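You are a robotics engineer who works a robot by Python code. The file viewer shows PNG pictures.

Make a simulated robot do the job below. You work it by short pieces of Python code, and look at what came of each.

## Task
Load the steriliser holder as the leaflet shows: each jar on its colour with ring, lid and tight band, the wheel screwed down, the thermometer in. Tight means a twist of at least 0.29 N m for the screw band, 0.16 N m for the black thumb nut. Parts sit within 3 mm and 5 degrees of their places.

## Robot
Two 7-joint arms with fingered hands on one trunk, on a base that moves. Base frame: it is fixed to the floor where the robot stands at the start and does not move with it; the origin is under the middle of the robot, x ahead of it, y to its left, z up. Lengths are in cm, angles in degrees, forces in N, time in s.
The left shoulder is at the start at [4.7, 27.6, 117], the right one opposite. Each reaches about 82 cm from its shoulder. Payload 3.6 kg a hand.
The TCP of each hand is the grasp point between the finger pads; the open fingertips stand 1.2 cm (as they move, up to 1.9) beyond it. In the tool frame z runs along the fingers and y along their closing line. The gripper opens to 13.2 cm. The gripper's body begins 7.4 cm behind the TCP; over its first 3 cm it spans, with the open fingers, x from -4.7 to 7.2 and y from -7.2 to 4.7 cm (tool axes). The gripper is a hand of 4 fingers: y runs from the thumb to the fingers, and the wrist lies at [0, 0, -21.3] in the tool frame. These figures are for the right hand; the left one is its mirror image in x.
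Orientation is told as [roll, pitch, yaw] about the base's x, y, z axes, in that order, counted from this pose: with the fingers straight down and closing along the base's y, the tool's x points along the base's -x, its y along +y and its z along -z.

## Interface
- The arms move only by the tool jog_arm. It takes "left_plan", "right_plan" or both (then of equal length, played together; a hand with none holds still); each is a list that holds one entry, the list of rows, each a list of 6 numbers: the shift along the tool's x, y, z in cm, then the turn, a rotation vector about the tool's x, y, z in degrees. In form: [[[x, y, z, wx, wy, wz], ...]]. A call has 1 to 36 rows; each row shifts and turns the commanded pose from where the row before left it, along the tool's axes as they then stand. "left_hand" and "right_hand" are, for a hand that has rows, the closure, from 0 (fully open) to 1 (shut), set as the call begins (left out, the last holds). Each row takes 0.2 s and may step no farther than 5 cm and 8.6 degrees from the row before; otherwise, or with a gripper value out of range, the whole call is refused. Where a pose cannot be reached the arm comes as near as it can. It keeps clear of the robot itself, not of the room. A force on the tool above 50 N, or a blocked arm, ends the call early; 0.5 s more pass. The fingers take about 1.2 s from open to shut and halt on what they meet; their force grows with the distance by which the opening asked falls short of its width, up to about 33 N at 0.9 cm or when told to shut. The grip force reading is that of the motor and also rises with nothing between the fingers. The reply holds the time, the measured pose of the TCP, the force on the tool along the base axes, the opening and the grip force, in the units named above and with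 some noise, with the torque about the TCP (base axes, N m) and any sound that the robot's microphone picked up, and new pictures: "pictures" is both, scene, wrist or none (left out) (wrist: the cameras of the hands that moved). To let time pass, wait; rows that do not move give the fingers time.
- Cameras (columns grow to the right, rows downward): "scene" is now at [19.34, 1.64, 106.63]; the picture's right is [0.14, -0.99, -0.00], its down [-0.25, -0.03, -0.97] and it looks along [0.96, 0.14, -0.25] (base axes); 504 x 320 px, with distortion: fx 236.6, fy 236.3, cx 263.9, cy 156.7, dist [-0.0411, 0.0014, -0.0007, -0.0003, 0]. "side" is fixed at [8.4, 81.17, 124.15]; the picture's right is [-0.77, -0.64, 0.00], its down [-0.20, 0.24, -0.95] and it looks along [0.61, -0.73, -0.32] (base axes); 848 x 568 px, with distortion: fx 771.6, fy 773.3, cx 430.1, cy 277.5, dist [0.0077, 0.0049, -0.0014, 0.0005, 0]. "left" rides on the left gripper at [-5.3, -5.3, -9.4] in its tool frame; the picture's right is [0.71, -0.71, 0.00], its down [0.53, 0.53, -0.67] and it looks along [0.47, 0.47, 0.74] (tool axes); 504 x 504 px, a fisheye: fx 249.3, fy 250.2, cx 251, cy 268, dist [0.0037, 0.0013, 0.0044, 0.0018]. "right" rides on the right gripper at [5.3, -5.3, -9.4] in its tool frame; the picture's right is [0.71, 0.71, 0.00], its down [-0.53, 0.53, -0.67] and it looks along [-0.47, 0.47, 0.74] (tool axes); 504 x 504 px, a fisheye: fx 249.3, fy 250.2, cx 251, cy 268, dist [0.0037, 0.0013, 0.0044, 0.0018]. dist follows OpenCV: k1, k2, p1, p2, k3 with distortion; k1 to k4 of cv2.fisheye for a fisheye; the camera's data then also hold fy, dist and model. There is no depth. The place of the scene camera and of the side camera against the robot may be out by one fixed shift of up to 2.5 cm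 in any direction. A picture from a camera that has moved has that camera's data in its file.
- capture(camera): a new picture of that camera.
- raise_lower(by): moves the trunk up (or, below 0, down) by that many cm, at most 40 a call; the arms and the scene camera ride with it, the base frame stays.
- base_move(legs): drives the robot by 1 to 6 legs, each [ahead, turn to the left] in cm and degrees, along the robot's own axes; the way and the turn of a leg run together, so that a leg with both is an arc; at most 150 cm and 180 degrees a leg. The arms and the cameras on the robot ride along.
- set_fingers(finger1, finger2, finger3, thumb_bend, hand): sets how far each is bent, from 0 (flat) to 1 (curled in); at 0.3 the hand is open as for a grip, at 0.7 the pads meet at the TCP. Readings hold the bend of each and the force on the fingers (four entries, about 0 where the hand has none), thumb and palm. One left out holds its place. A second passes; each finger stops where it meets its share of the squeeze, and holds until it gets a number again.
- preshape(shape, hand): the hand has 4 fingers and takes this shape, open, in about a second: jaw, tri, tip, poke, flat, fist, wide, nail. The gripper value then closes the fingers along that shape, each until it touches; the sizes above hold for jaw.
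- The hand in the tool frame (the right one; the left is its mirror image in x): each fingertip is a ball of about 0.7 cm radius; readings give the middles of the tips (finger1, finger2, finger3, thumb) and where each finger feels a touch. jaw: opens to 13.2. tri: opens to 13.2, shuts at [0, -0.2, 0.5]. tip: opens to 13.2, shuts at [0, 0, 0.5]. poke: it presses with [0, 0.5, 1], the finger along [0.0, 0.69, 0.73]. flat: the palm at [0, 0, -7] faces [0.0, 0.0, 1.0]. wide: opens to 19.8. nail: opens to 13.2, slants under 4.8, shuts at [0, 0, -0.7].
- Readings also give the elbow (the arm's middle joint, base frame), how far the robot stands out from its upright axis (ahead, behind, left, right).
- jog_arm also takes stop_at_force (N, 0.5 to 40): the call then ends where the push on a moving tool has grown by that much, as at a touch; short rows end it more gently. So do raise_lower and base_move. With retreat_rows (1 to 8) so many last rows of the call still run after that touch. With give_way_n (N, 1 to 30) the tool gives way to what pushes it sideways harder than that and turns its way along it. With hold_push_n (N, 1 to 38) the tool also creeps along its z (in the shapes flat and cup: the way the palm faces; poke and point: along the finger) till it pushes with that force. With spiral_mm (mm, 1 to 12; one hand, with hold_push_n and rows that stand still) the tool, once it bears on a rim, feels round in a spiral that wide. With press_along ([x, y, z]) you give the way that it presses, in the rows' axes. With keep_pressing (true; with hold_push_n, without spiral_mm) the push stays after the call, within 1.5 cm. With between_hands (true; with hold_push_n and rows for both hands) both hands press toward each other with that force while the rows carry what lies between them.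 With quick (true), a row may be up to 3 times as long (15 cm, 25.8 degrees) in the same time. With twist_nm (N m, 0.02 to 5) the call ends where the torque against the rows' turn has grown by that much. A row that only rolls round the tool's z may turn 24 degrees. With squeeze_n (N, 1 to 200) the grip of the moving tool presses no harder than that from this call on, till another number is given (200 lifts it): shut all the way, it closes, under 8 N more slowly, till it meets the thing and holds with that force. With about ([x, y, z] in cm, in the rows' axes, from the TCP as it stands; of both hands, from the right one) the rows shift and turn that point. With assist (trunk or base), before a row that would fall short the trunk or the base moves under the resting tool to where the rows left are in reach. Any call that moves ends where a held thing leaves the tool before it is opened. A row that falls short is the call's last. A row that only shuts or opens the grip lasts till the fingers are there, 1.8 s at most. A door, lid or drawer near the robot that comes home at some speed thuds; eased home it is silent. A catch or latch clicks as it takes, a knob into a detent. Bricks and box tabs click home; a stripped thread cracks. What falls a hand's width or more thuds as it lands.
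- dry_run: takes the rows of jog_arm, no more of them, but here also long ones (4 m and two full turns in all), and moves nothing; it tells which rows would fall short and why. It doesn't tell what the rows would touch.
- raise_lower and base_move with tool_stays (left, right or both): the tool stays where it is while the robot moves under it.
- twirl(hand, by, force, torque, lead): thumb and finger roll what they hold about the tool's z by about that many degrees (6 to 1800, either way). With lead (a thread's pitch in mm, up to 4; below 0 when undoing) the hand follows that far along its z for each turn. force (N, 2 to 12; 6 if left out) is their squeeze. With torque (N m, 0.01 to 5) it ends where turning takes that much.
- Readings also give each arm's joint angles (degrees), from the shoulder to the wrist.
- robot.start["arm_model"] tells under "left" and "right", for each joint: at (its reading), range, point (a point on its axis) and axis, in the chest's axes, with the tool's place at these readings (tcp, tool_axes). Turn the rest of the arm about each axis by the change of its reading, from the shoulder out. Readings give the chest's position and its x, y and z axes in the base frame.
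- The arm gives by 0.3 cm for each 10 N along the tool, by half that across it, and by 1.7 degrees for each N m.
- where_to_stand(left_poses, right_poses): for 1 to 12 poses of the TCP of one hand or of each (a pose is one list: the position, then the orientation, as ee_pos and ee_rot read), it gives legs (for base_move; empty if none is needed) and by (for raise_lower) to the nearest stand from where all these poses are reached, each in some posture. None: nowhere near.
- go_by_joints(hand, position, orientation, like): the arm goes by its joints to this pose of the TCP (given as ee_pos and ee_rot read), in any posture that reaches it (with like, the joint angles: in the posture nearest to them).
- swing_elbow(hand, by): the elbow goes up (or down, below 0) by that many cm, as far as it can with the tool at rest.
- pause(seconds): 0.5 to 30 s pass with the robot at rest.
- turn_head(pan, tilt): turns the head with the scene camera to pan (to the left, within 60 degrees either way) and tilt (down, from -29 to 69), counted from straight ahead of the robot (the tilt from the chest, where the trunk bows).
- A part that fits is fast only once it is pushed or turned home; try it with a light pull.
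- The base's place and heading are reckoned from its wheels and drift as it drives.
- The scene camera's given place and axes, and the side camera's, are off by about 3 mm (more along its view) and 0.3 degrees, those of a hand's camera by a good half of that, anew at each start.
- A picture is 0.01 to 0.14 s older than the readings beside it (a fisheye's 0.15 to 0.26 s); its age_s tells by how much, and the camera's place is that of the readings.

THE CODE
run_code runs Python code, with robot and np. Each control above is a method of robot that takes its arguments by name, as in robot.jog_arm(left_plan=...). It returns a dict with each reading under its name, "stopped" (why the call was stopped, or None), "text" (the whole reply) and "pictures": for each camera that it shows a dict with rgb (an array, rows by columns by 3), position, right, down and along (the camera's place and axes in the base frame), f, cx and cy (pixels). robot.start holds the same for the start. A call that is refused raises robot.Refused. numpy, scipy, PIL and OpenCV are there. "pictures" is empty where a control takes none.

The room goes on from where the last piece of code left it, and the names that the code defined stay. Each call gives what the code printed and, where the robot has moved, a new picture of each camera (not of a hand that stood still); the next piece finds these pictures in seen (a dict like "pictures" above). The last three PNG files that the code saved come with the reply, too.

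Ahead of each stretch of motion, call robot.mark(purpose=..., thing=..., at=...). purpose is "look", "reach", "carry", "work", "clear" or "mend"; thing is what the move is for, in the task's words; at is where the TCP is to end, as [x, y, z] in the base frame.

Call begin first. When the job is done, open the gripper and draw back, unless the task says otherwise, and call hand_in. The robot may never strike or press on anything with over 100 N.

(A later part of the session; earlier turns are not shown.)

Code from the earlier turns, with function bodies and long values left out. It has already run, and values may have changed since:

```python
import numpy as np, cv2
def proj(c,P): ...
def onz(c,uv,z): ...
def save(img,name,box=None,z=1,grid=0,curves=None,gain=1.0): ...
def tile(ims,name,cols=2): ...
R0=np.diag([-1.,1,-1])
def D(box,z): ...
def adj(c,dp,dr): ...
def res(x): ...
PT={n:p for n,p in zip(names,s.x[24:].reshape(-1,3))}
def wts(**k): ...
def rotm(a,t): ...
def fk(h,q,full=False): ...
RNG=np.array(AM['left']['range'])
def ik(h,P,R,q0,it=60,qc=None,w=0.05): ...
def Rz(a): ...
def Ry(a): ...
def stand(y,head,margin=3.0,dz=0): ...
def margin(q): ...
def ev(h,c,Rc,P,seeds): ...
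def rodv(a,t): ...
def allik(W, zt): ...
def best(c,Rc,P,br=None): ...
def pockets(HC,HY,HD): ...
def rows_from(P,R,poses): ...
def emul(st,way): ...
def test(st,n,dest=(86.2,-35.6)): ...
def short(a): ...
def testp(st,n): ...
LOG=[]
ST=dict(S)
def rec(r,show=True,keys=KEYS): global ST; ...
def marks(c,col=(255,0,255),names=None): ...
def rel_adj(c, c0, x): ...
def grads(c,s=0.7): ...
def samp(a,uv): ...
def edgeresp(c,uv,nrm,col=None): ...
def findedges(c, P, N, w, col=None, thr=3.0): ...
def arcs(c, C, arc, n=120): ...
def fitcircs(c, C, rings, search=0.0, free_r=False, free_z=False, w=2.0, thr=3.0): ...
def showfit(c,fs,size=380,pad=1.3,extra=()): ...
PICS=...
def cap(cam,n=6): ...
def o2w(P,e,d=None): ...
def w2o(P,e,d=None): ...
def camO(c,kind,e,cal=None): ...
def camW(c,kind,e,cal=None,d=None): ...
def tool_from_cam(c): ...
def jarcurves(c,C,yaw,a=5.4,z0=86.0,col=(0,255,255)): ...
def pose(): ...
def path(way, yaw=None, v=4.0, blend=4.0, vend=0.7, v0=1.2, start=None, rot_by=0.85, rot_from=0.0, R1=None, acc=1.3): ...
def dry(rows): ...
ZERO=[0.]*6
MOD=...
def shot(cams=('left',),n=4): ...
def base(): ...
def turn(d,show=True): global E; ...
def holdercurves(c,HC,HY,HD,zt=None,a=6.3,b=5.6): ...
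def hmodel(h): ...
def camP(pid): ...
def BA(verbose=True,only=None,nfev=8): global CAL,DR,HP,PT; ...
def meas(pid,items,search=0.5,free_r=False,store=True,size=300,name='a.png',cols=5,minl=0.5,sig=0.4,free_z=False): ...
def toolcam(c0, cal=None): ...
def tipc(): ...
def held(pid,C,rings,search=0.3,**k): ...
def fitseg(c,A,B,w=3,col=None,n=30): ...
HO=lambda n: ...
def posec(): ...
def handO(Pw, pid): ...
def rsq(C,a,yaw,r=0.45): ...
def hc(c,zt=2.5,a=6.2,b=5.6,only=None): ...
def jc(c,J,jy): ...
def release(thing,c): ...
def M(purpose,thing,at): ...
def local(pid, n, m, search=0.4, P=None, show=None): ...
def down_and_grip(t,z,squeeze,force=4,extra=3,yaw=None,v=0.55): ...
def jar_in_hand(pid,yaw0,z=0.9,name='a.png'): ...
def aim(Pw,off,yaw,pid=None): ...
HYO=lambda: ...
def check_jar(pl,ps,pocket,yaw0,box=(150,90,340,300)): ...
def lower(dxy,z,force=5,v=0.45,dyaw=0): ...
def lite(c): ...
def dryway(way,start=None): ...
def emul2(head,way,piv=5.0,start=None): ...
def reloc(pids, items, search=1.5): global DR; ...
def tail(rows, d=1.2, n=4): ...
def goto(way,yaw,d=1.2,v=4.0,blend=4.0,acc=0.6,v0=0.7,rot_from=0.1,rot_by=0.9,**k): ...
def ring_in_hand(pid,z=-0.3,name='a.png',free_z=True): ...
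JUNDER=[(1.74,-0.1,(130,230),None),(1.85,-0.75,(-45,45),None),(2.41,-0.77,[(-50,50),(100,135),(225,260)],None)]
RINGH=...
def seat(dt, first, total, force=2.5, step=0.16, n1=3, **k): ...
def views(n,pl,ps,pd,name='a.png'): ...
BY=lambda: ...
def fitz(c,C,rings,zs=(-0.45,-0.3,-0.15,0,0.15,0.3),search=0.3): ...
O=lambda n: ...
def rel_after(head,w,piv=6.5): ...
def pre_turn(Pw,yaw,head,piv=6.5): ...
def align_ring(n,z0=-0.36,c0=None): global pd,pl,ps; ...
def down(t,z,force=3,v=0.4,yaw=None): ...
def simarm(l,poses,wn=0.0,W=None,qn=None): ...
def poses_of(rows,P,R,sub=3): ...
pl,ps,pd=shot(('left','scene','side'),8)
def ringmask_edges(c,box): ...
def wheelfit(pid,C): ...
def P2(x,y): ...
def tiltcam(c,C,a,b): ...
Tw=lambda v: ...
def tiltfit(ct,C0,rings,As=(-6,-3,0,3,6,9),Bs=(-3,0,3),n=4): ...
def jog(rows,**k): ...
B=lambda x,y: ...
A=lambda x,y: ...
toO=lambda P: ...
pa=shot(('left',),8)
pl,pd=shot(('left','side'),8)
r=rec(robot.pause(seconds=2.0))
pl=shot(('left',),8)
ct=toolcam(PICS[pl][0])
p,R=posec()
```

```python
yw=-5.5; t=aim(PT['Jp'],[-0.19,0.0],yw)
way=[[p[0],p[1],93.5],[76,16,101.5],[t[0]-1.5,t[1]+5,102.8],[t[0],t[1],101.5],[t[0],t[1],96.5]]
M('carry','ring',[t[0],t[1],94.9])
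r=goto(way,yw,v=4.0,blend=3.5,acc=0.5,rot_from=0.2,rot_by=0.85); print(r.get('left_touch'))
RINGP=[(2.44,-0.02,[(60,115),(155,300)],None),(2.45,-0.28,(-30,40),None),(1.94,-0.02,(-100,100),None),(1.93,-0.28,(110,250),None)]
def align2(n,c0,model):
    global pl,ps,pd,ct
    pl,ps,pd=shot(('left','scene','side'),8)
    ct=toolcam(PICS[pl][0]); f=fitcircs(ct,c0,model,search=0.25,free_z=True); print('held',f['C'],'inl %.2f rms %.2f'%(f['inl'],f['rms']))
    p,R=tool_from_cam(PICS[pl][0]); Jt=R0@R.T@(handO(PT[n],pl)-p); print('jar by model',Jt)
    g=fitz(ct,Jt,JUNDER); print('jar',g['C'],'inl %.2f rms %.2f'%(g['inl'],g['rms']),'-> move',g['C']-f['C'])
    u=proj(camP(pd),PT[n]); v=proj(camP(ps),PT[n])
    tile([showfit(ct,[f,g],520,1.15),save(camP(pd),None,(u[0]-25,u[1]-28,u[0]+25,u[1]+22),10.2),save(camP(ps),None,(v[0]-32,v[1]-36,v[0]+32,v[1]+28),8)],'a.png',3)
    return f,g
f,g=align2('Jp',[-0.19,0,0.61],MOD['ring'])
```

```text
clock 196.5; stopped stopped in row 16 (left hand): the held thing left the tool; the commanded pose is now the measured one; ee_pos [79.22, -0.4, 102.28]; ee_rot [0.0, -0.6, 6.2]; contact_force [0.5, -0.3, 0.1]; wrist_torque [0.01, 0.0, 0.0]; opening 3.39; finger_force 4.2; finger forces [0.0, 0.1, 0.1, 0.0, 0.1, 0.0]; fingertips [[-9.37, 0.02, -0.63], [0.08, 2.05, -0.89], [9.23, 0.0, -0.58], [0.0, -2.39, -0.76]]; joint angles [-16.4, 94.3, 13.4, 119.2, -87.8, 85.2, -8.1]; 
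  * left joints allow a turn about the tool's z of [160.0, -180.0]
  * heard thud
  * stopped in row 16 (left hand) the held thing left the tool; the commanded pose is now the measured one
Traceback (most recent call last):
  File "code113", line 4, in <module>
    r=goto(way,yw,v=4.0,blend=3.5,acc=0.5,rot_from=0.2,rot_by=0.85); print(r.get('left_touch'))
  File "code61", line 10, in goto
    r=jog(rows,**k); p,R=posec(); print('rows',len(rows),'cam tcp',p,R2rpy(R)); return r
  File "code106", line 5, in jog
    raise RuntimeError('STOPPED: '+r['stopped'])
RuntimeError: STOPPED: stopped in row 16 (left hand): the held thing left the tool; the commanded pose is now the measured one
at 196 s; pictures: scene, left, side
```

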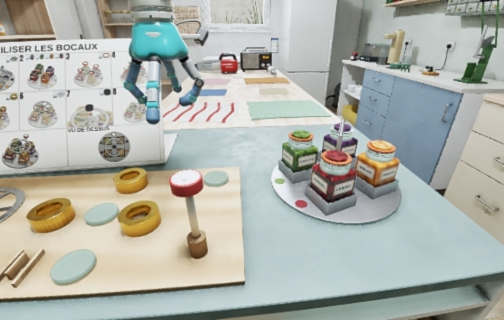

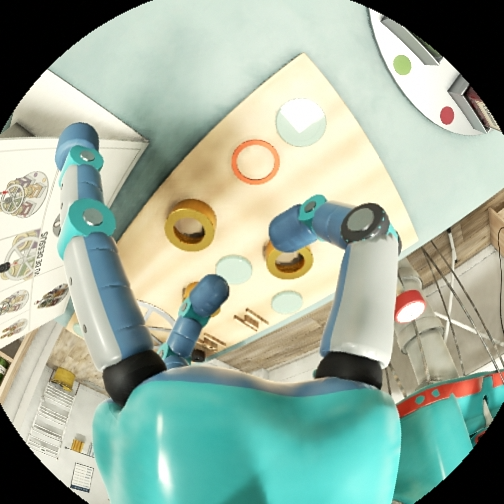

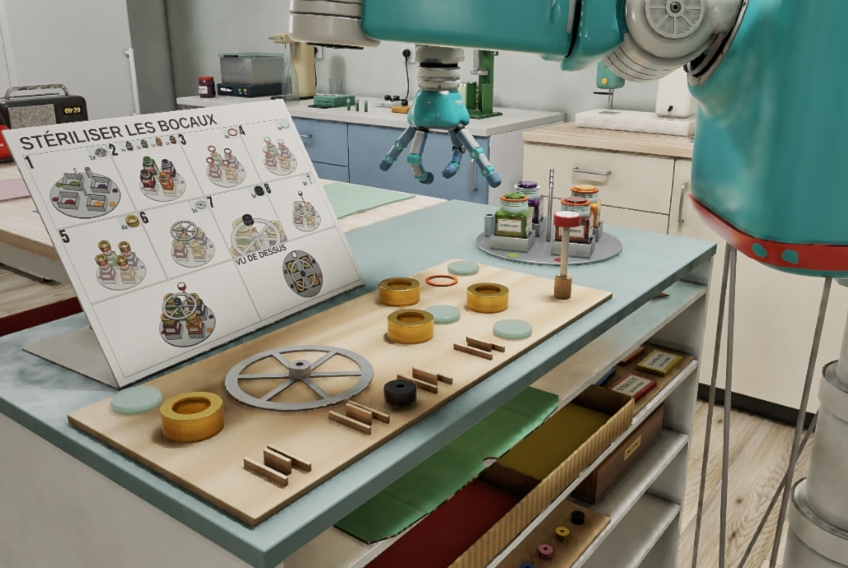

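```python
for l in LOG:
    if 96<l['clock']<197 and l.get('left_touch') and max(l['left_finger forces'])>1.5 and l['left_opening']<5:
        T=np.array(l['left_fingertips']); o=[]
        for i,x in enumerate(l['left_touch']):
            if x is None: o.append(None); continue
            x=np.array(x); u=T[i,:2]/np.linalg.norm(T[i,:2]); d=x-T[i]; o.append((round(float(-d[:2]@u),2),round(float(d[2]),2)))
        print(l['clock'],l['left_shape'],l['left_opening'],l['left_finger_force'],l['left_finger forces'],o)
print(RNG.T)
print(LOG[-1]['text'][:1500])
pl,ps,pd=shot(('left','scene','side'),8)
cl=camP(pl); C0=onz(cl,(255.5,161.5),87.15); f=fitcircs(cl,C0,MOD['ring'],search=0.3); print(f['C'],f['inl'])
g=fitcircs(camP(pd),f['C'],MOD['ring'],search=0.4); print(g['C'],g['inl'])
tile([showfit(cl,f,600,1.6),showfit(camP(pd),g,600,1.6)],'a.png',2)
```

```text
97.7 jaw 4.49 5.0 [4.3, 4.5, 4.0, 0.1, 3.8, 0.0] [(0.61, -0.08), (0.45, 0.03), (0.46, 0.07), (0.51, -0.08)]
102.8 jaw 4.48 5.1 [4.1, 3.7, 3.6, 0.1, 3.6, 0.1] [(0.57, -0.08), (0.41, -0.04), (0.46, 0.06), (0.6, -0.07)]
105.1 jaw 4.52 4.8 [4.4, 3.9, 4.1, 0.0, 3.5, 0.0] [(0.48, -0.04), (0.45, -0.01), (0.42, 0.03), (0.61, -0.02)]
115.2 jaw 4.5 5.3 [3.8, 4.4, 4.2, 0.0, 5.1, 0.0] [(0.37, 0.04), (0.37, 0.09), (0.43, -0.02), (0.23, 0.13)]
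120.5 jaw 4.46 5.6 [3.8, 4.2, 3.7, 0.1, 4.0, 0.1] [(0.51, 0.0), (0.39, 0.07), (0.62, 0.06), (0.33, 0.13)]
122.8 jaw 4.43 4.8 [4.3, 4.3, 4.3, 0.0, 4.0, 0.0] [(0.36, -0.07), (0.49, 0.06), (0.5, 0.03), (0.35, 0.1)]
133.1 jaw 4.24 5.0 [4.4, 4.4, 4.0, 0.0, 5.4, 0.0] [(0.51, 0.02), (0.39, 0.0), (0.62, 0.0), (0.41, 0.17)]
138.0 jaw 4.16 5.3 [4.1, 4.6, 3.9, 0.0, 5.3, 0.0] [(0.49, 0.04), (0.34, 0.01), (0.55, 0.0), (0.41, 0.1)]
140.0 jaw 4.02 4.8 [4.3, 4.4, 4.4, 0.0, 4.9, 0.0] [(0.46, 0.07), (0.5, 0.03), (0.32, -0.1), (0.29, 0.1)]
142.1 jaw 4.08 4.8 [3.9, 4.4, 3.9, 0.1, 4.9, 0.1] [(0.54, -0.02), (0.44, 0.09), (0.51, 0.02), (0.43, 0.07)]
144.4 jaw 4.04 5.1 [3.8, 4.5, 4.1, 0.0, 5.1, 0.0] [(0.56, 0.02), (0.42, 0.04), (0.4, 0.0), (0.4, 0.09)]
157.1 jaw 4.2 5.9 [3.7, 5.2, 2.6, 0.1, 5.7, 0.0] [(0.37, -0.02), (0.4, -0.08), (0.47, 0.03), (0.54, -0.04)]
173.3 tip 4.28 2.9 [0.0, 3.3, 0.1, 0.1, 3.5, 0.1] [None, (0.56, 0.2), None, (0.46, 0.25)]
174.3 tip 4.15 3.3 [0.0, 1.9, 0.0, 0.0, 1.5, 0.1] [None, (0.08, 0.63), None, (0.38, 0.2)]
188.7 nail 4.95 0.0 [0.1, 1.3, 0.0, 0.0, 2.0, 0.0] [None, (0.24, 0.48), None, (0.4, 0.65)]
189.8 nail 4.62 4.1 [0.7, 2.3, 1.3, 0.0, 2.4, 0.0] [(-0.22, 0.5), (0.56, 0.23), (0.07, 0.58), (0.56, -0.06)]
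190.8 nail 4.64 4.7 [0.1, 2.2, 0.2, 0.1, 2.4, 0.1] [None, (0.46, 0.11), None, (0.52, 0.19)]
192.8 nail 4.64 3.9 [0.0, 2.3, 0.3, 0.1, 2.3, 0.1] [None, (0.55, 0.21), None, (0.47, 0.2)]
[[ -66.  -23. -147.    2. -164. -115. -172.]
 [ 170.  147.  147.  144.  164.  115.  172.]]
clock: 196.5
left_ee_pos: [79.22, -0.4, 102.28]
left_ee_rot: [0.0, -0.6, 6.2]
left_contact_force: [0.5, -0.3, 0.1]
left_wrist_torque: [0.01, 0.0, 0.0]
left_opening: 3.39
left_finger_force: 4.2
left_shape: nail
left_bend: [0.09, 0.68, 0.1, 0.52]
left_finger forces: [0.0, 0.1, 0.1, 0.0, 0.1, 0.0]
left_fingertips: [[-9.37, 0.02, -0.63], [0.08, 2.05, -0.89], [9.23, 0.0, -0.58], [0.0, -2.39, -0.76]]
left_joint angles: [-16.4, 94.3, 13.4, 119.2, -87.8, 85.2, -8.1]
left_elbow: [68.86, 26.75, 125.97]
right_ee_pos: [34.23, -49.45, 114.57]
right_ee_rot: [0.0, 0.0, -50.3]
right_contact_force: [-0.1, -0.9, 0.2]
right_wrist_torque: [-0.01, 0.0, -0.04]
right_opening: 13.19
right_finger_force: 0.0
right_shape: jaw
right_bend: [0.3, 0.3, 0.3, 0.3]
right_finger forces: [0.0, 0.1, 0.0, 0.0, 0.1, 0.0]
right_fingertips: [[7.26, -0.02, 0.49], [-0.08, 7.15, 0.58], [-7.23, 0.0, 0.5], [-0.09, -7.3, 0.52]]
right_joint angles: [78.8, 47.1, -47.3, 112.4, 97.7, -110.8, -8.2]
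right_elbow: [9.69, -61.22, 125.2]
left joints allow a turn about the tool's z of: [160.0, -180.0]
trunk travel left (down, up): [-50.8, 16.7]
robot x, y, heading: [21.61, -9.17, -50.3]
stands out: [46.8, 26.1, 66.0, 48.9]
chest position: [21.63, -9.52, 123.21]
chest axes: [[0.6387, -0.7694, -0.0084], [0.7695, 0.6387, -0.0003], [0.0056, -0.0063, 1.0]]
head pan, tilt: [48.0, 27.0]
heard: thud
stopped in row 16 (left hand): the held thing left the tool; the commanded pose is now the measured one
[78.61 -1.89 87.15] 1.0
[78.81 -2.27 87.15] 0.9537037037037037
at 196 s; pictures: a.png
```

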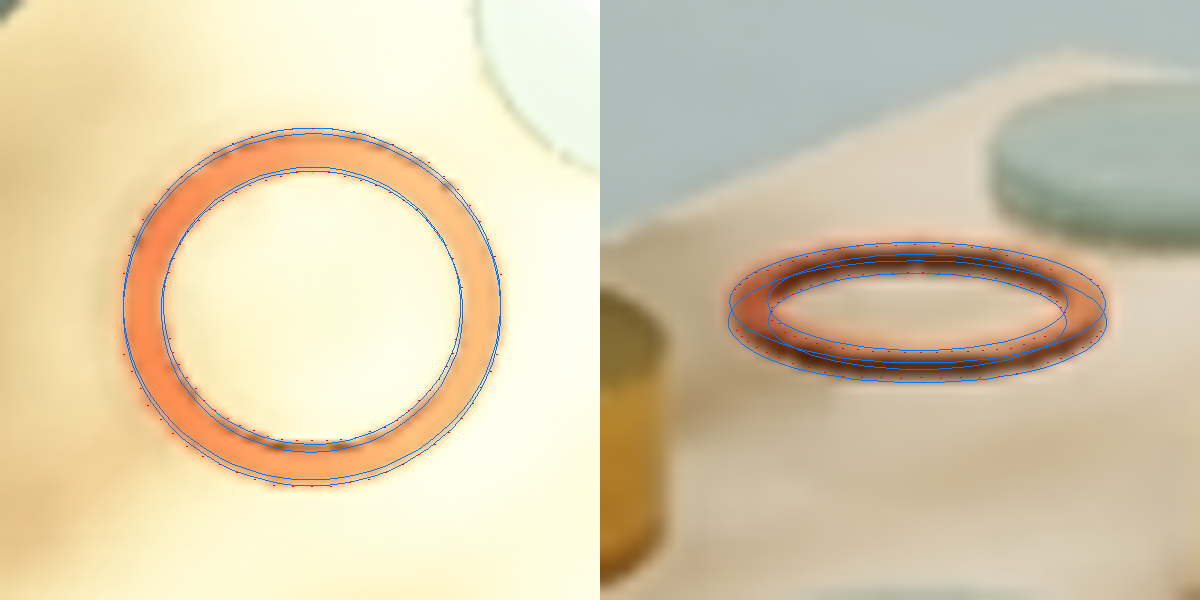

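```python
print('leaflet corner',onz(cl,(148,141),85.7))
RW=np.array([78.63,-1.92,87.17]); yw=56.0
t2=handO(RW,pl)-Rz(yw)@np.array([-0.15,0.05,0]); print(t2)
p,R=posec()
tj=aim(PT['Jp'],[-0.19,0.0],49.5)
print(dryway([[t2[0],t2[1],92,yw],[t2[0],t2[1],86.7,yw],[t2[0],t2[1],97,yw],[tj[0]-1.5,tj[1]+8,102.5,49.5],[tj[0],tj[1],101.5,49.5],[tj[0],tj[1],94.8,49.5]]))
M('mend','ring',[t2[0],t2[1],86.9])
r=goto([[t2[0],t2[1],94],[t2[0],t2[1],88.7]],yw,d=1.0,v=2.2,blend=3,acc=0.5,rot_from=0.0,rot_by=0.75,left_hand=0.59)
pl,pd=shot(('left','side'),8); ct=toolcam(PICS[pl][0]); b_=tiltfit(ct,[-0.15,0.05,-1.55],MOD['ring'],As=(0,),Bs=(0,),n=1)
f=fitz(ct,[-0.15,0.05,-1.55],MOD['ring']); print(f['C'],f['inl'])
tile([showfit(ct,f,700,1.8),save(camP(pd),None,(380,225,510,315),7.8)],'a.png',2)
```

```text
leaflet corner [88.14  5.22 85.7 ]
[78.8  -0.74 87.17]
None
clock 200.5; stopped None; ee_pos [78.73, -0.91, 88.77]; ee_rot [0.0, 0.2, 56.1]; contact_force [0.3, 0.4, 0.2]; wrist_torque [0.01, 0.0, 0.02]; opening 5.37; finger_force 0.0; finger forces [0.0, 0.0, 0.1, 0.0, 0.0, 0.0]; fingertips [[-9.65, 0.01, -0.96], [-0.06, 3.32, -0.39], [9.55, 0.0, -1.08], [0.07, -3.37, -0.37]]; joint angles [-4.8, 80.4, -13.6, 114.4, -106.6, 77.2, 42.0]; 
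  * left joints allow a turn about the tool's z of [210.0, -150.0]
rows 15 cam tcp [78.78 -0.72 88.69] [ 0.12  0.17 56.2 ]
0.85 (0, 0, array([-0.27,  0.11, -1.47]))
[-0.26  0.11 -1.47] 0.9398148148148148
at 201 s; pictures: scene, left, side
```

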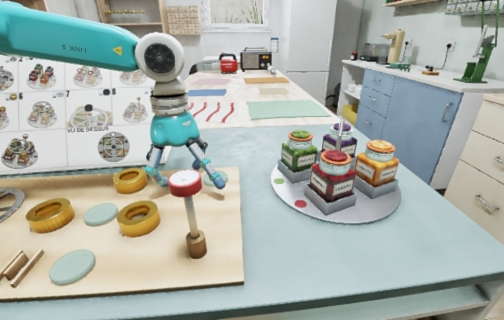

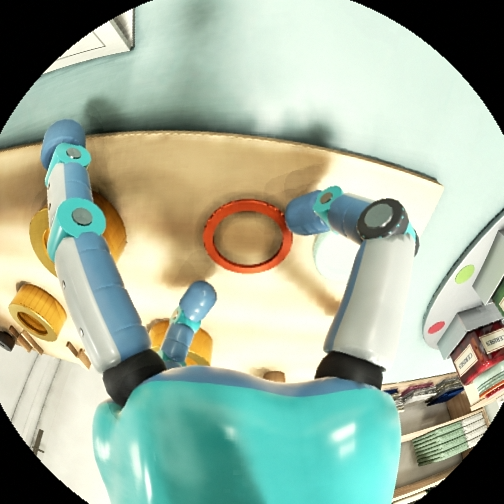

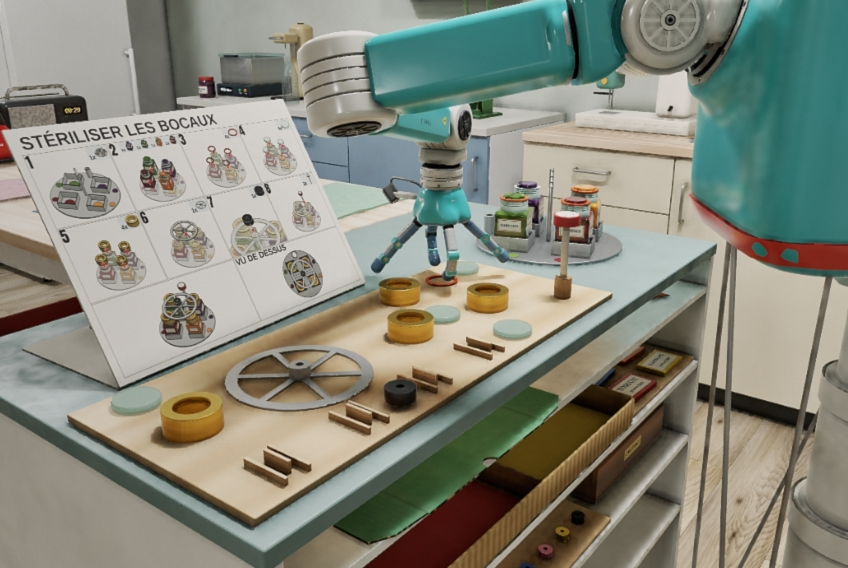

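```python
r=jog([[0.06,0.03,0.35,0,0,0],[0.06,0.02,0.35,0,0,0],[0,0,0.25,0,0,0],[0,0,0.2,0,0,0]]+[[0,0,0.12,0,0,0]]*5,stop_at_force=1.2); print(posec()[0],r.get('left_touch'))
r=jog([ZERO]*4,left_hand=0.64,hold_push_n=3.5); print(posec()[0],r.get('left_touch'))
pl,pd=shot(('left','side'),8); ct=toolcam(PICS[pl][0]); f=fitz(ct,[-0.15,0.05,0.25],MOD['ring']); print(f['C'],f['inl'])
tile([showfit(ct,f,700,1.8),save(camP(pd),None,(400,245,490,305),11.6)],'a.png',2)
```

```text
clock 202.6; stopped stopped in row 8 (left hand): the force on the tool changed by as much as was asked; the commanded pose now lies on the row's line, as far along as the tool got; ee_pos [78.68, -0.96, 87.25]; ee_rot [0.0, 0.2, 56.1]; contact_force [1.2, -0.3, 0.7]; wrist_torque [-0.03, -0.04, -0.01]; opening 5.37; finger_force 0.1; finger forces [0.0, 0.0, 0.1, 0.1, 1.1, 0.0]; fingertips [[-9.65, 0.01, -0.96], [-0.06, 3.32, -0.39], [9.55, 0.0, -1.08], [0.07, -3.37, -0.37]]; joint angles [-4.4, 78.6, -15.4, 113.4, -108.8, 76.4, 41.9]; 
  * left_touch [None, None, None, [0.05, -3.29, 0.43]]
  * left joints allow a turn about the tool's z of [220.0, -150.0]
  * stopped in row 8 (left hand) the force on the tool changed by as much as was asked; the commanded pose now lies on the row's line, as far along as the tool got
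[78.66 -0.93 87.32] [None, None, None, [0.05, -3.29, 0.43]]
clock 203.9; stopped None; ee_pos [78.51, -1.02, 86.96]; ee_rot [0.0, 0.0, 56.2]; contact_force [-1.0, 0.8, 3.5]; wrist_torque [0.0, 0.01, -0.01]; opening 4.86; finger_force 0.0; finger forces [0.0, 1.8, 0.0, 0.0, 1.0, 0.0]; fingertips [[-9.71, 0.03, -0.96], [-0.02, 3.07, -0.69], [9.52, 0.01, -0.79], [0.01, -3.0, -0.68]]; joint angles [-4.1, 78.1, -16.0, 112.9, -109.3, 76.4, 41.7]; 
  * left_mean force [0.05, 0.33, 1.56]
  * left_touch [None, [-0.01, 2.66, 0.09], None, [-0.04, -2.72, 0.01]]
  * right_mean force [0.12, 0.03, 0.05]
  * left joints allow a turn about the tool's z of [220.0, -150.0]
[78.72 -0.81 86.8 ] [None, [-0.01, 2.66, 0.09], None, [-0.04, -2.72, 0.01]]
[-0.09  0.01  0.26] 0.8842592592592593
at 204 s; pictures: scene, left, side
```

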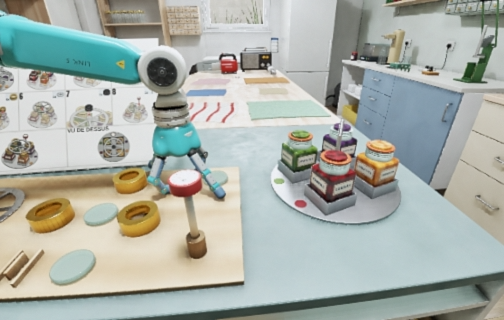

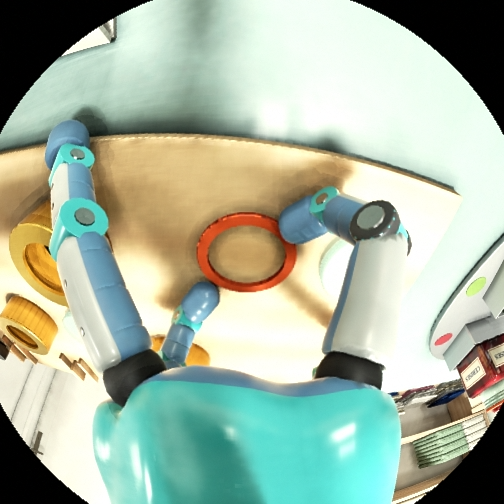

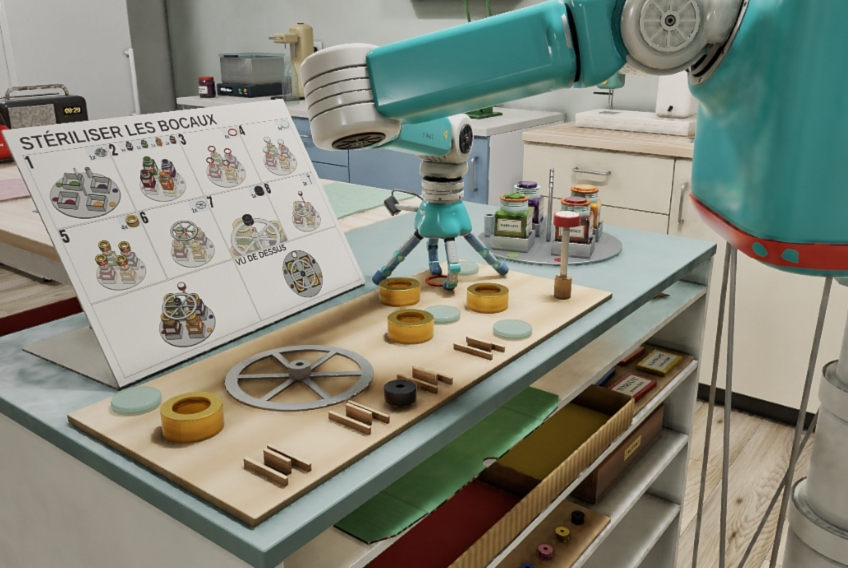

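```python
def tinfo(r):
    T=np.array(r['left_fingertips']); o=[]
    for i,x in enumerate(r.get('left_touch') or []):
        if x is None: o.append(None); continue
        x=np.array(x); u=T[i,:2]/np.linalg.norm(T[i,:2]); d=x-T[i]; o.append((round(float(-d[:2]@u),2),round(float(d[2]),2)))
    print('contacts (inward, below):',o)
r=jog([ZERO]*3,left_hand=1.0,squeeze_n=5,hold_push_n=3); print(posec()[0]); tinfo(r)
pa=shot(('left',),8); ct=toolcam(PICS[pa][0]); b_=tiltfit(ct,[-0.1,0.05,0.3],MOD['ring'],As=(-3,0,3),n=2)
if r['left_opening']>3.6:
    r=jog([[0,0,-0.4,0,0,0],[0,0,-0.8,0,0,0],[0,0,-0.6,0,0,0]]); print(posec()[0]); tinfo(r)
pl,pd=shot(('left','side'),8); ct=toolcam(PICS[pl][0]); b_=tiltfit(ct,[-0.1,0.05,0.3],MOD['ring'],As=(-3,0,3),n=2)
tile([save(camP(pa),None,(170,180,330,320),4),save(camP(pl),None,(170,180,330,320),4),save(camP(pd),None,(400,235,480,305),8)],'a.png',3)
```

```text
clock 205.1; stopped None; ee_pos [78.49, -1.02, 86.98]; ee_rot [0.0, 0.1, 56.2]; contact_force [-0.4, 0.5, 2.3]; wrist_torque [0.0, 0.02, 0.0]; opening 4.23; finger_force 5.1; finger forces [1.2, 2.8, 1.4, 0.0, 2.5, 0.0]; fingertips [[-9.29, -0.02, -0.59], [-0.08, 2.71, -0.71], [9.21, 0.04, -0.56], [-0.03, -2.89, -0.71]]; joint angles [-4.2, 78.2, -15.9, 113.0, -109.2, 76.3, 41.7]; 
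  * left_mean force [-0.41, 0.34, 2.61]
  * left_touch [[-9.14, 0.11, -0.04], [-0.26, 2.29, -0.22], [9.21, 0.0, -0.04], [0.08, -2.37, -0.28]]
  * right_mean force [0.22, -0.31, 0.11]
  * left joints allow a turn about the tool's z of [220.0, -150.0]
[78.69 -0.81 86.82]
contacts (inward, below): [(0.15, 0.55), (0.41, 0.49), (0.0, 0.52), (0.52, 0.43)]
0.78 (0, 0, array([-0.09,  0.07,  0.3 ]))
0.58 (-3, 0, array([-0.09,  0.15,  0.32]))
clock 206.0; stopped None; ee_pos [78.8, -0.95, 88.53]; ee_rot [0.0, 0.1, 56.2]; contact_force [0.2, -0.7, -0.1]; wrist_torque [-0.01, -0.01, 0.02]; opening 4.08; finger_force 5.3; finger forces [0.1, 4.2, 0.0, 0.0, 4.2, 0.0]; fingertips [[-8.71, 0.06, -0.17], [-0.08, 2.71, -0.71], [8.65, 0.02, -0.14], [-0.03, -2.89, -0.71]]; joint angles [-4.6, 80.2, -14.0, 114.3, -107.0, 77.1, 42.1]; 
  * left_touch [None, [-0.23, 2.31, -0.13], None, [0.21, -2.31, -0.23]]
  * left joints allow a turn about the tool's z of [210.0, -150.0]
[78.68 -0.91 88.51]
contacts (inward, below): [None, (0.4, 0.58), None, (0.58, 0.48)]
0.68 (0, 0, array([-0.14,  0.14,  0.1 ]))
0.67 (0, -3, array([-0.05,  0.  ,  0.31]))
at 206 s; pictures: scene, left, side, a.png
```

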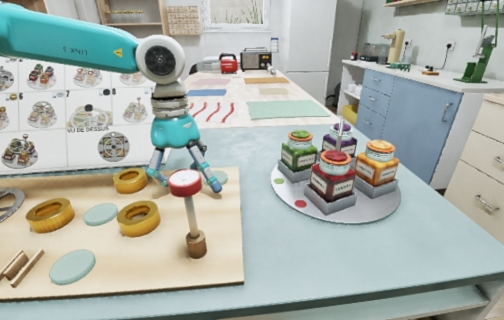

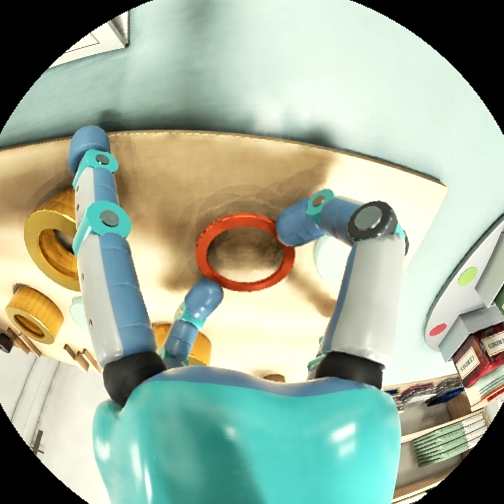

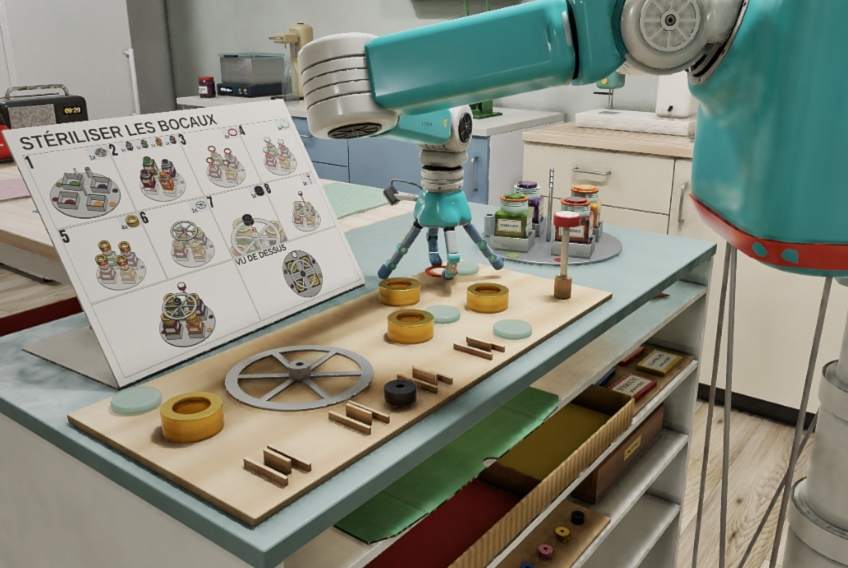

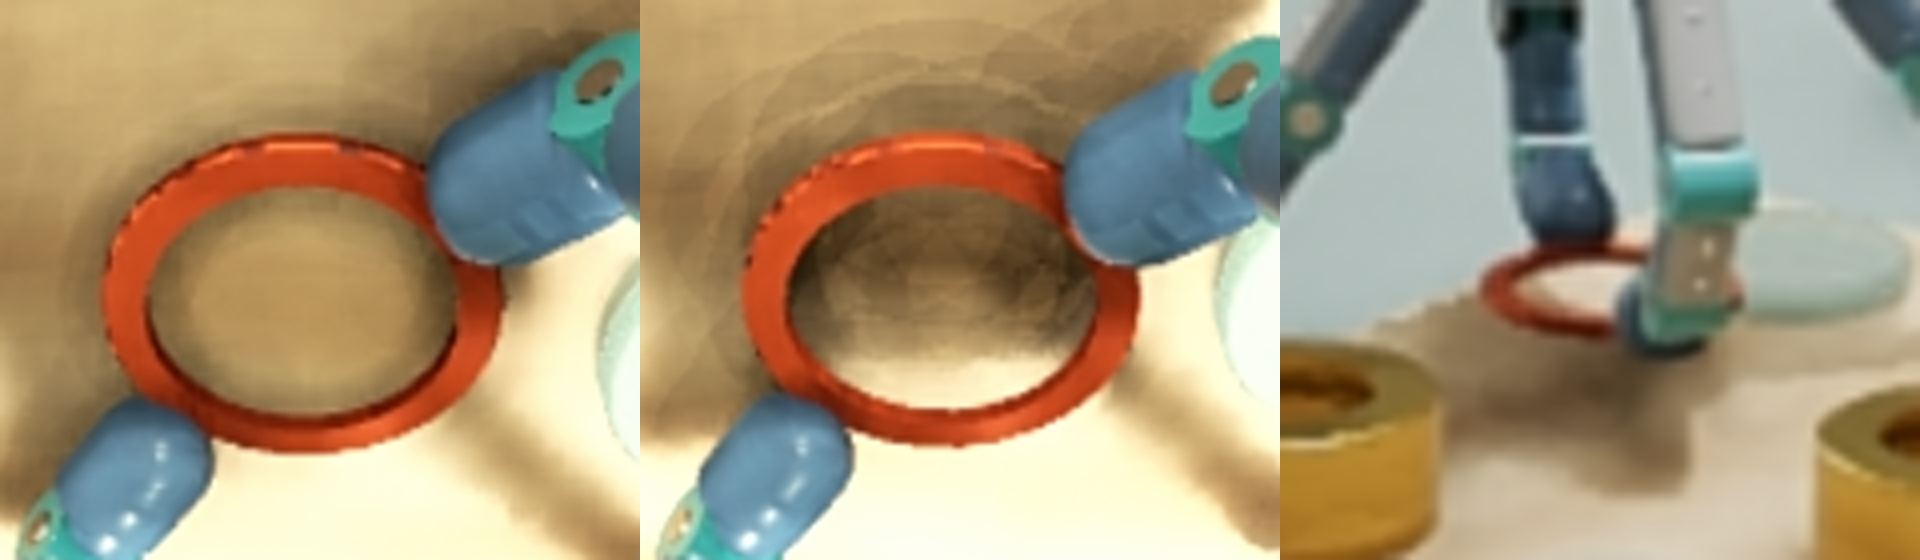

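```python
r=rec(robot.set_fingers(finger1=0.585,finger3=0.585,hand='left')); tinfo(r); print(r['left_bend'],r['text'][-300:])
pl,pd=shot(('left','side'),8); ct=toolcam(PICS[pl][0]); b_=tiltfit(ct,[-0.1,0.05,0.3],RINGH,As=(-4,0,4),Bs=(-4,0,4),n=3)
tile([save(camP(pl),None,(170,180,330,320),5),save(camP(pd),None,(400,235,480,305),10)],'b.png',2)
```

```text
clock 207.1; stopped None; ee_pos [78.82, -0.95, 88.53]; ee_rot [0.1, 0.1, 56.2]; contact_force [0.5, 0.4, 0.7]; wrist_torque [0.0, 0.0, -0.01]; opening 6.72; finger_force 4.2; finger forces [0.1, 4.3, 0.0, 0.0, 4.4, 0.0]; fingertips [[-7.78, -0.04, 0.46], [-0.08, 2.71, -0.71], [7.2, -0.03, 0.72], [-0.03, -2.89, -0.71]]; joint angles [-4.6, 80.2, -14.1, 114.3, -107.0, 77.1, 42.1]; 
  * left_mean force [0.11, -0.19, 0.09]
  * left_touch [None, [-0.23, 2.4, -0.07], None, [0.17, -2.35, -0.25]]
  * right_mean force [-0.27, 0.13, 0.21]
contacts (inward, below): [None, (0.31, 0.64), None, (0.54, 0.46)]
[0.26, 0.62, 0.3, 0.49] 9.69, -61.22, 125.2]
trunk travel left (down, up): [-51.0, 16.6]
robot x, y, heading: [21.61, -9.17, -50.3]
stands out: [46.9, 26.1, 65.8, 48.9]
chest position: [21.83, -9.71, 123.42]
chest axes: [[0.6388, -0.7694, -0.0092], [0.7694, 0.6388, 0.0], [0.0059, -0.0071, 1.0]]
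head pan, tilt: [48.0, 27.0]
0.67 (0, 0, array([-0.13,  0.12,  0.13]))
0.63 (-4, -4, array([-0.13,  0.12,  0.31]))
0.57 (0, -4, array([-0.03, -0.01,  0.33]))
at 207 s; pictures: scene, left, side, b.png
```

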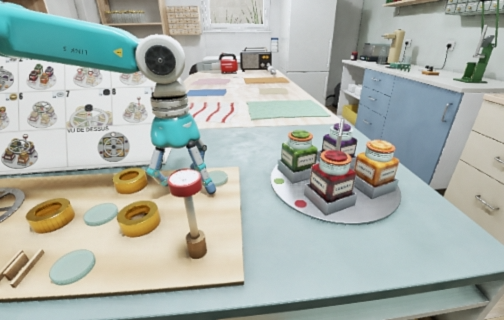

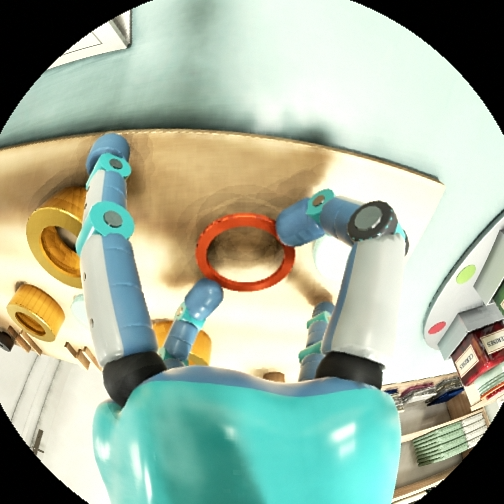

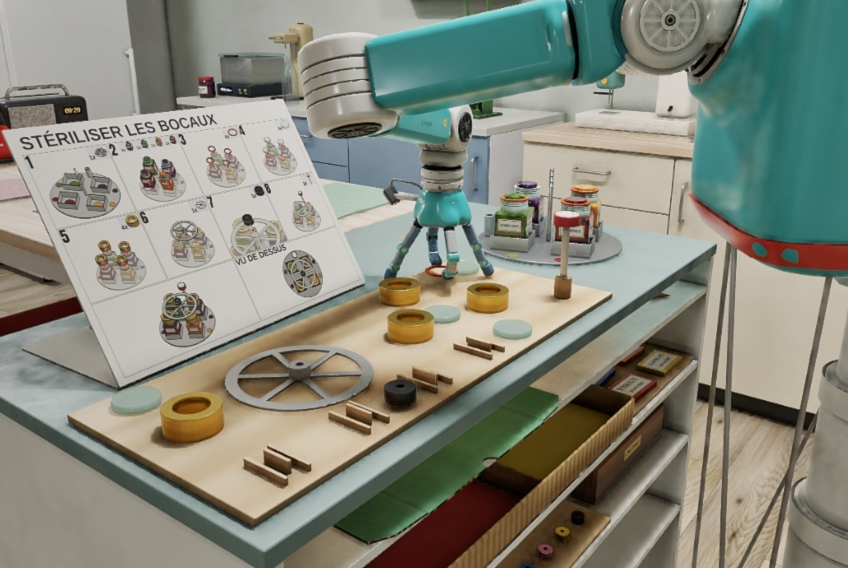

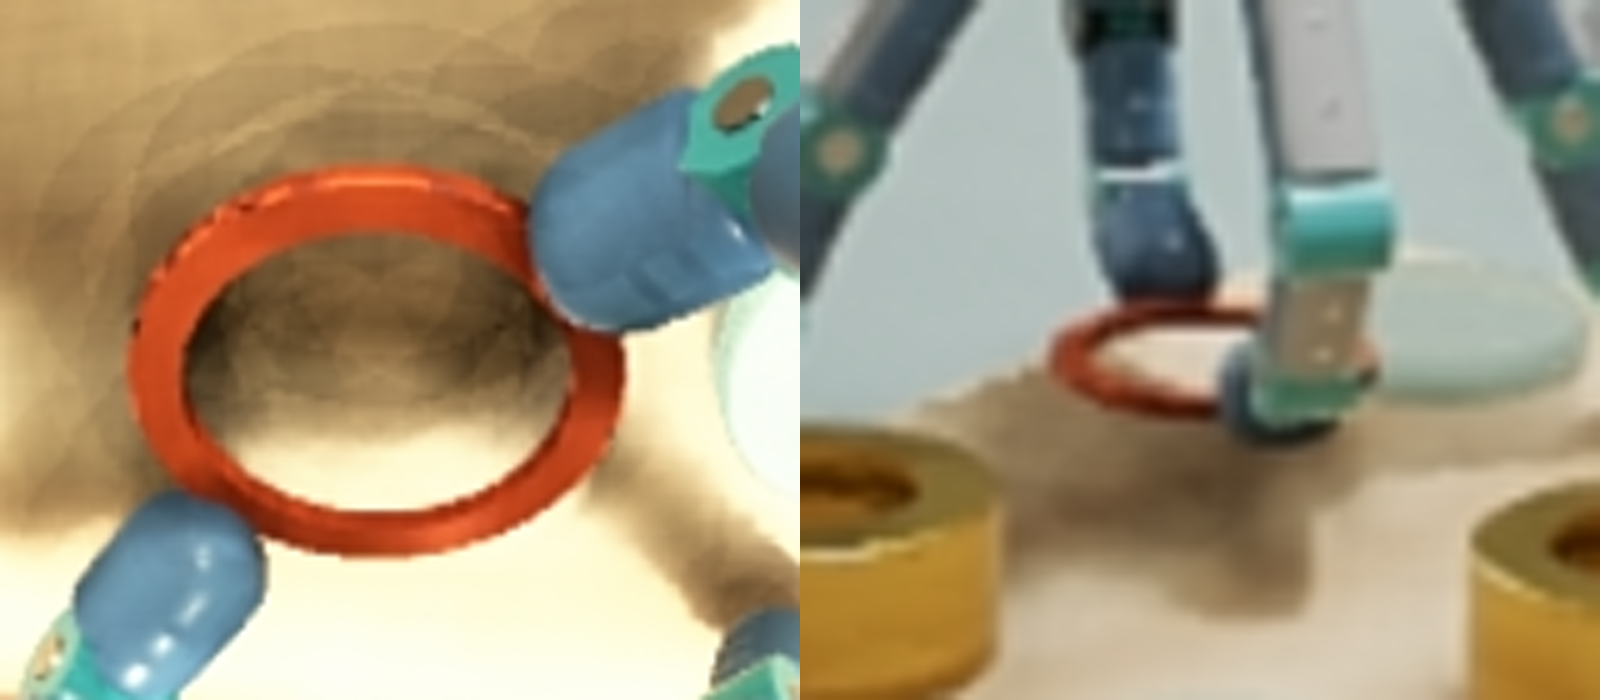

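```python
r=rec(robot.pause(seconds=1.5)); tinfo(r); print(r['left_bend'])
```

```text
clock 208.6; stopped None; ee_pos [78.82, -0.94, 88.53]; ee_rot [0.1, 0.1, 56.2]; contact_force [0.4, -0.6, 0.0]; wrist_torque [-0.01, -0.01, -0.03]; opening 6.64; finger_force 4.5; finger forces [0.0, 4.3, 0.0, 0.1, 4.4, 0.0]; fingertips [[-7.5, 0.03, 0.53], [-0.08, 2.71, -0.71], [7.04, -0.1, 0.78], [-0.03, -2.89, -0.71]]; joint angles [-4.6, 80.2, -14.1, 114.3, -107.0, 77.1, 42.1]; 
  * left_mean force [-0.21, -0.01, 0.12]
  * left_touch [None, [-0.21, 2.39, -0.12], None, [0.16, -2.41, -0.15]]
  * right_mean force [-0.2, -0.29, -0.12]
contacts (inward, below): [None, (0.32, 0.59), None, (0.48, 0.56)]
[0.27, 0.62, 0.31, 0.49]
at 209 s; pictures: scene, side
```

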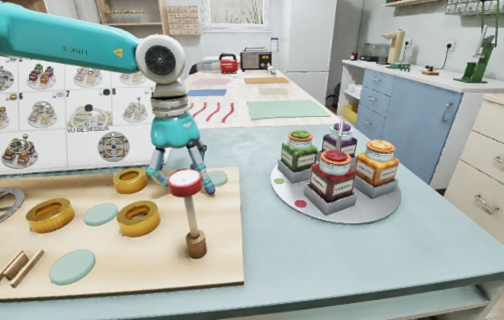

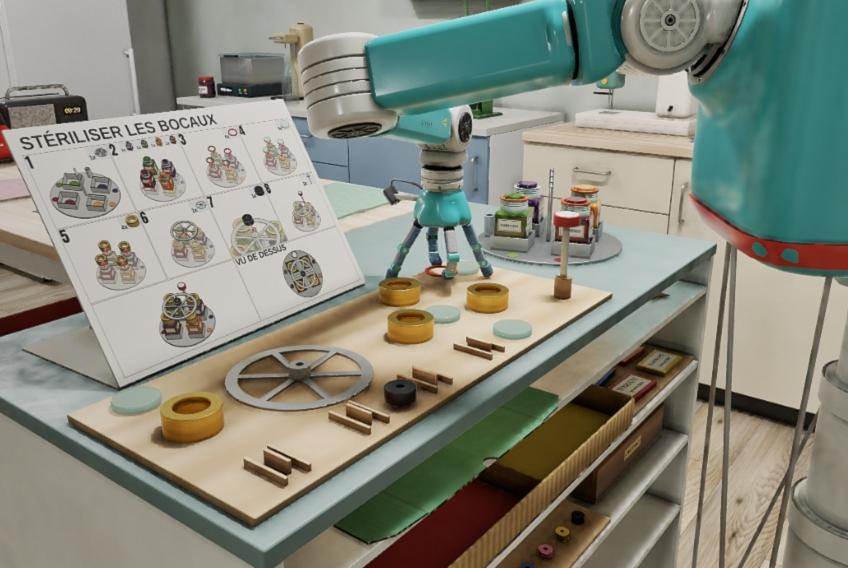

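```python
r=rec(robot.set_fingers(finger1=0.585,finger3=0.585,hand='left')); tinfo(r); print(r['left_bend'])
```

```text
clock 209.9; stopped None; ee_pos [78.64, -0.92, 88.5]; ee_rot [0.1, 0.1, 56.2]; contact_force [0.5, 1.0, 0.3]; wrist_torque [-0.04, -0.02, 0.0]; opening 5.93; finger_force 3.5; finger forces [0.1, 3.0, 0.3, 0.1, 3.1, 0.1]; fingertips [[-6.72, -0.05, 0.93], [0.04, 2.56, -0.82], [6.18, -0.01, 1.0], [0.09, -2.77, -0.72]]; joint angles [-4.8, 80.3, -13.9, 114.5, -106.9, 77.0, 42.2]; 
  * left_mean force [0.07, -0.1, 0.38]
  * left_touch [None, [-0.28, 2.14, -0.13], [6.17, 0.04, 1.69], [0.32, -2.72, -0.01]]
  * right_mean force [0.16, -0.16, 0.17]
contacts (inward, below): [None, (0.42, 0.69), (0.01, 0.69), (0.04, 0.71)]
[0.32, 0.64, 0.35, 0.44]
at 210 s; pictures: scene, left, side
```

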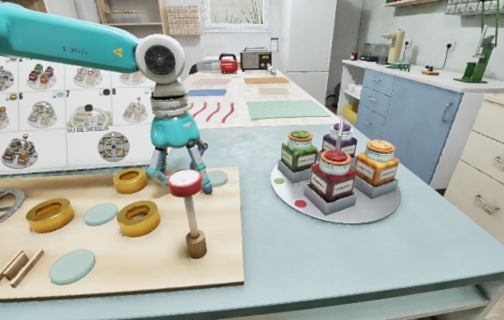

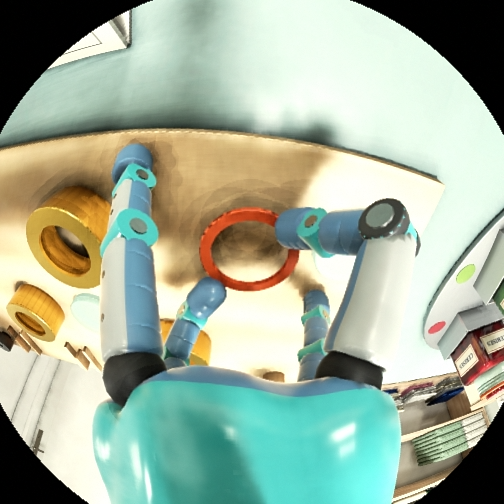

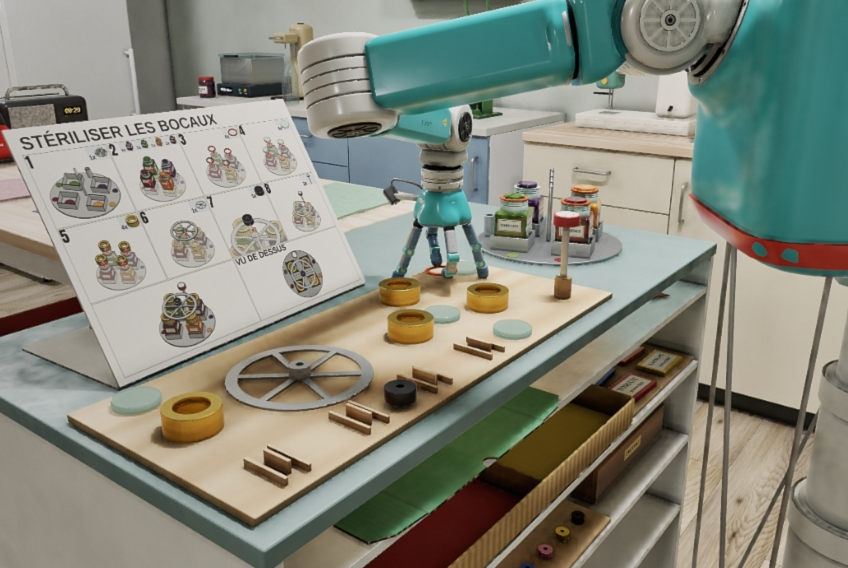

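```python
try:
    r=jog([ZERO]*4,left_hand=1.0,squeeze_n=5); tinfo(r); print(r['left_bend'])
except RuntimeError as e: print(e)
pl,pd=shot(('left','side'),8); ct=toolcam(PICS[pl][0]); b_=tiltfit(ct,[-0.1,0.05,0.2],MOD['ring'],As=(-4,0,4),Bs=(-4,0,4),n=3)
tile([save(camP(pl),None,(170,180,330,320),5),save(camP(pd),None,(400,235,480,305),10)],'b.png',2)
```

```text
clock 211.1; stopped None; ee_pos [78.68, -0.95, 88.51]; ee_rot [0.1, 0.1, 56.2]; contact_force [-0.6, -0.3, 0.6]; wrist_torque [0.0, 0.01, 0.02]; opening 2.6; finger_force 0.2; finger forces [0.1, 0.0, 0.1, 0.1, 0.0, 0.0]; fingertips [[-9.61, 0.0, -0.88], [0.02, 1.37, -0.58], [9.62, 0.05, -0.88], [-0.01, -2.77, -0.57]]; joint angles [-4.6, 80.3, -14.0, 114.4, -106.9, 77.1, 42.2]; 
  * left_mean force [0.01, 0.19, -0.12]
  * right_mean force [-0.01, 0.19, 0.09]
  * left joints allow a turn about the tool's z of [210.0, -150.0]
contacts (inward, below): []
[0.06, 0.71, 0.06, 0.51]
0.16 (4, -4, array([ 0.23, -0.27,  0.43]))
0.15 (-4, -4, array([0.04, 0.02, 0.13]))
0.13 (-4, 0, array([ 0.01, -0.02,  0.27]))
at 212 s; pictures: scene, left, side, b.png
```

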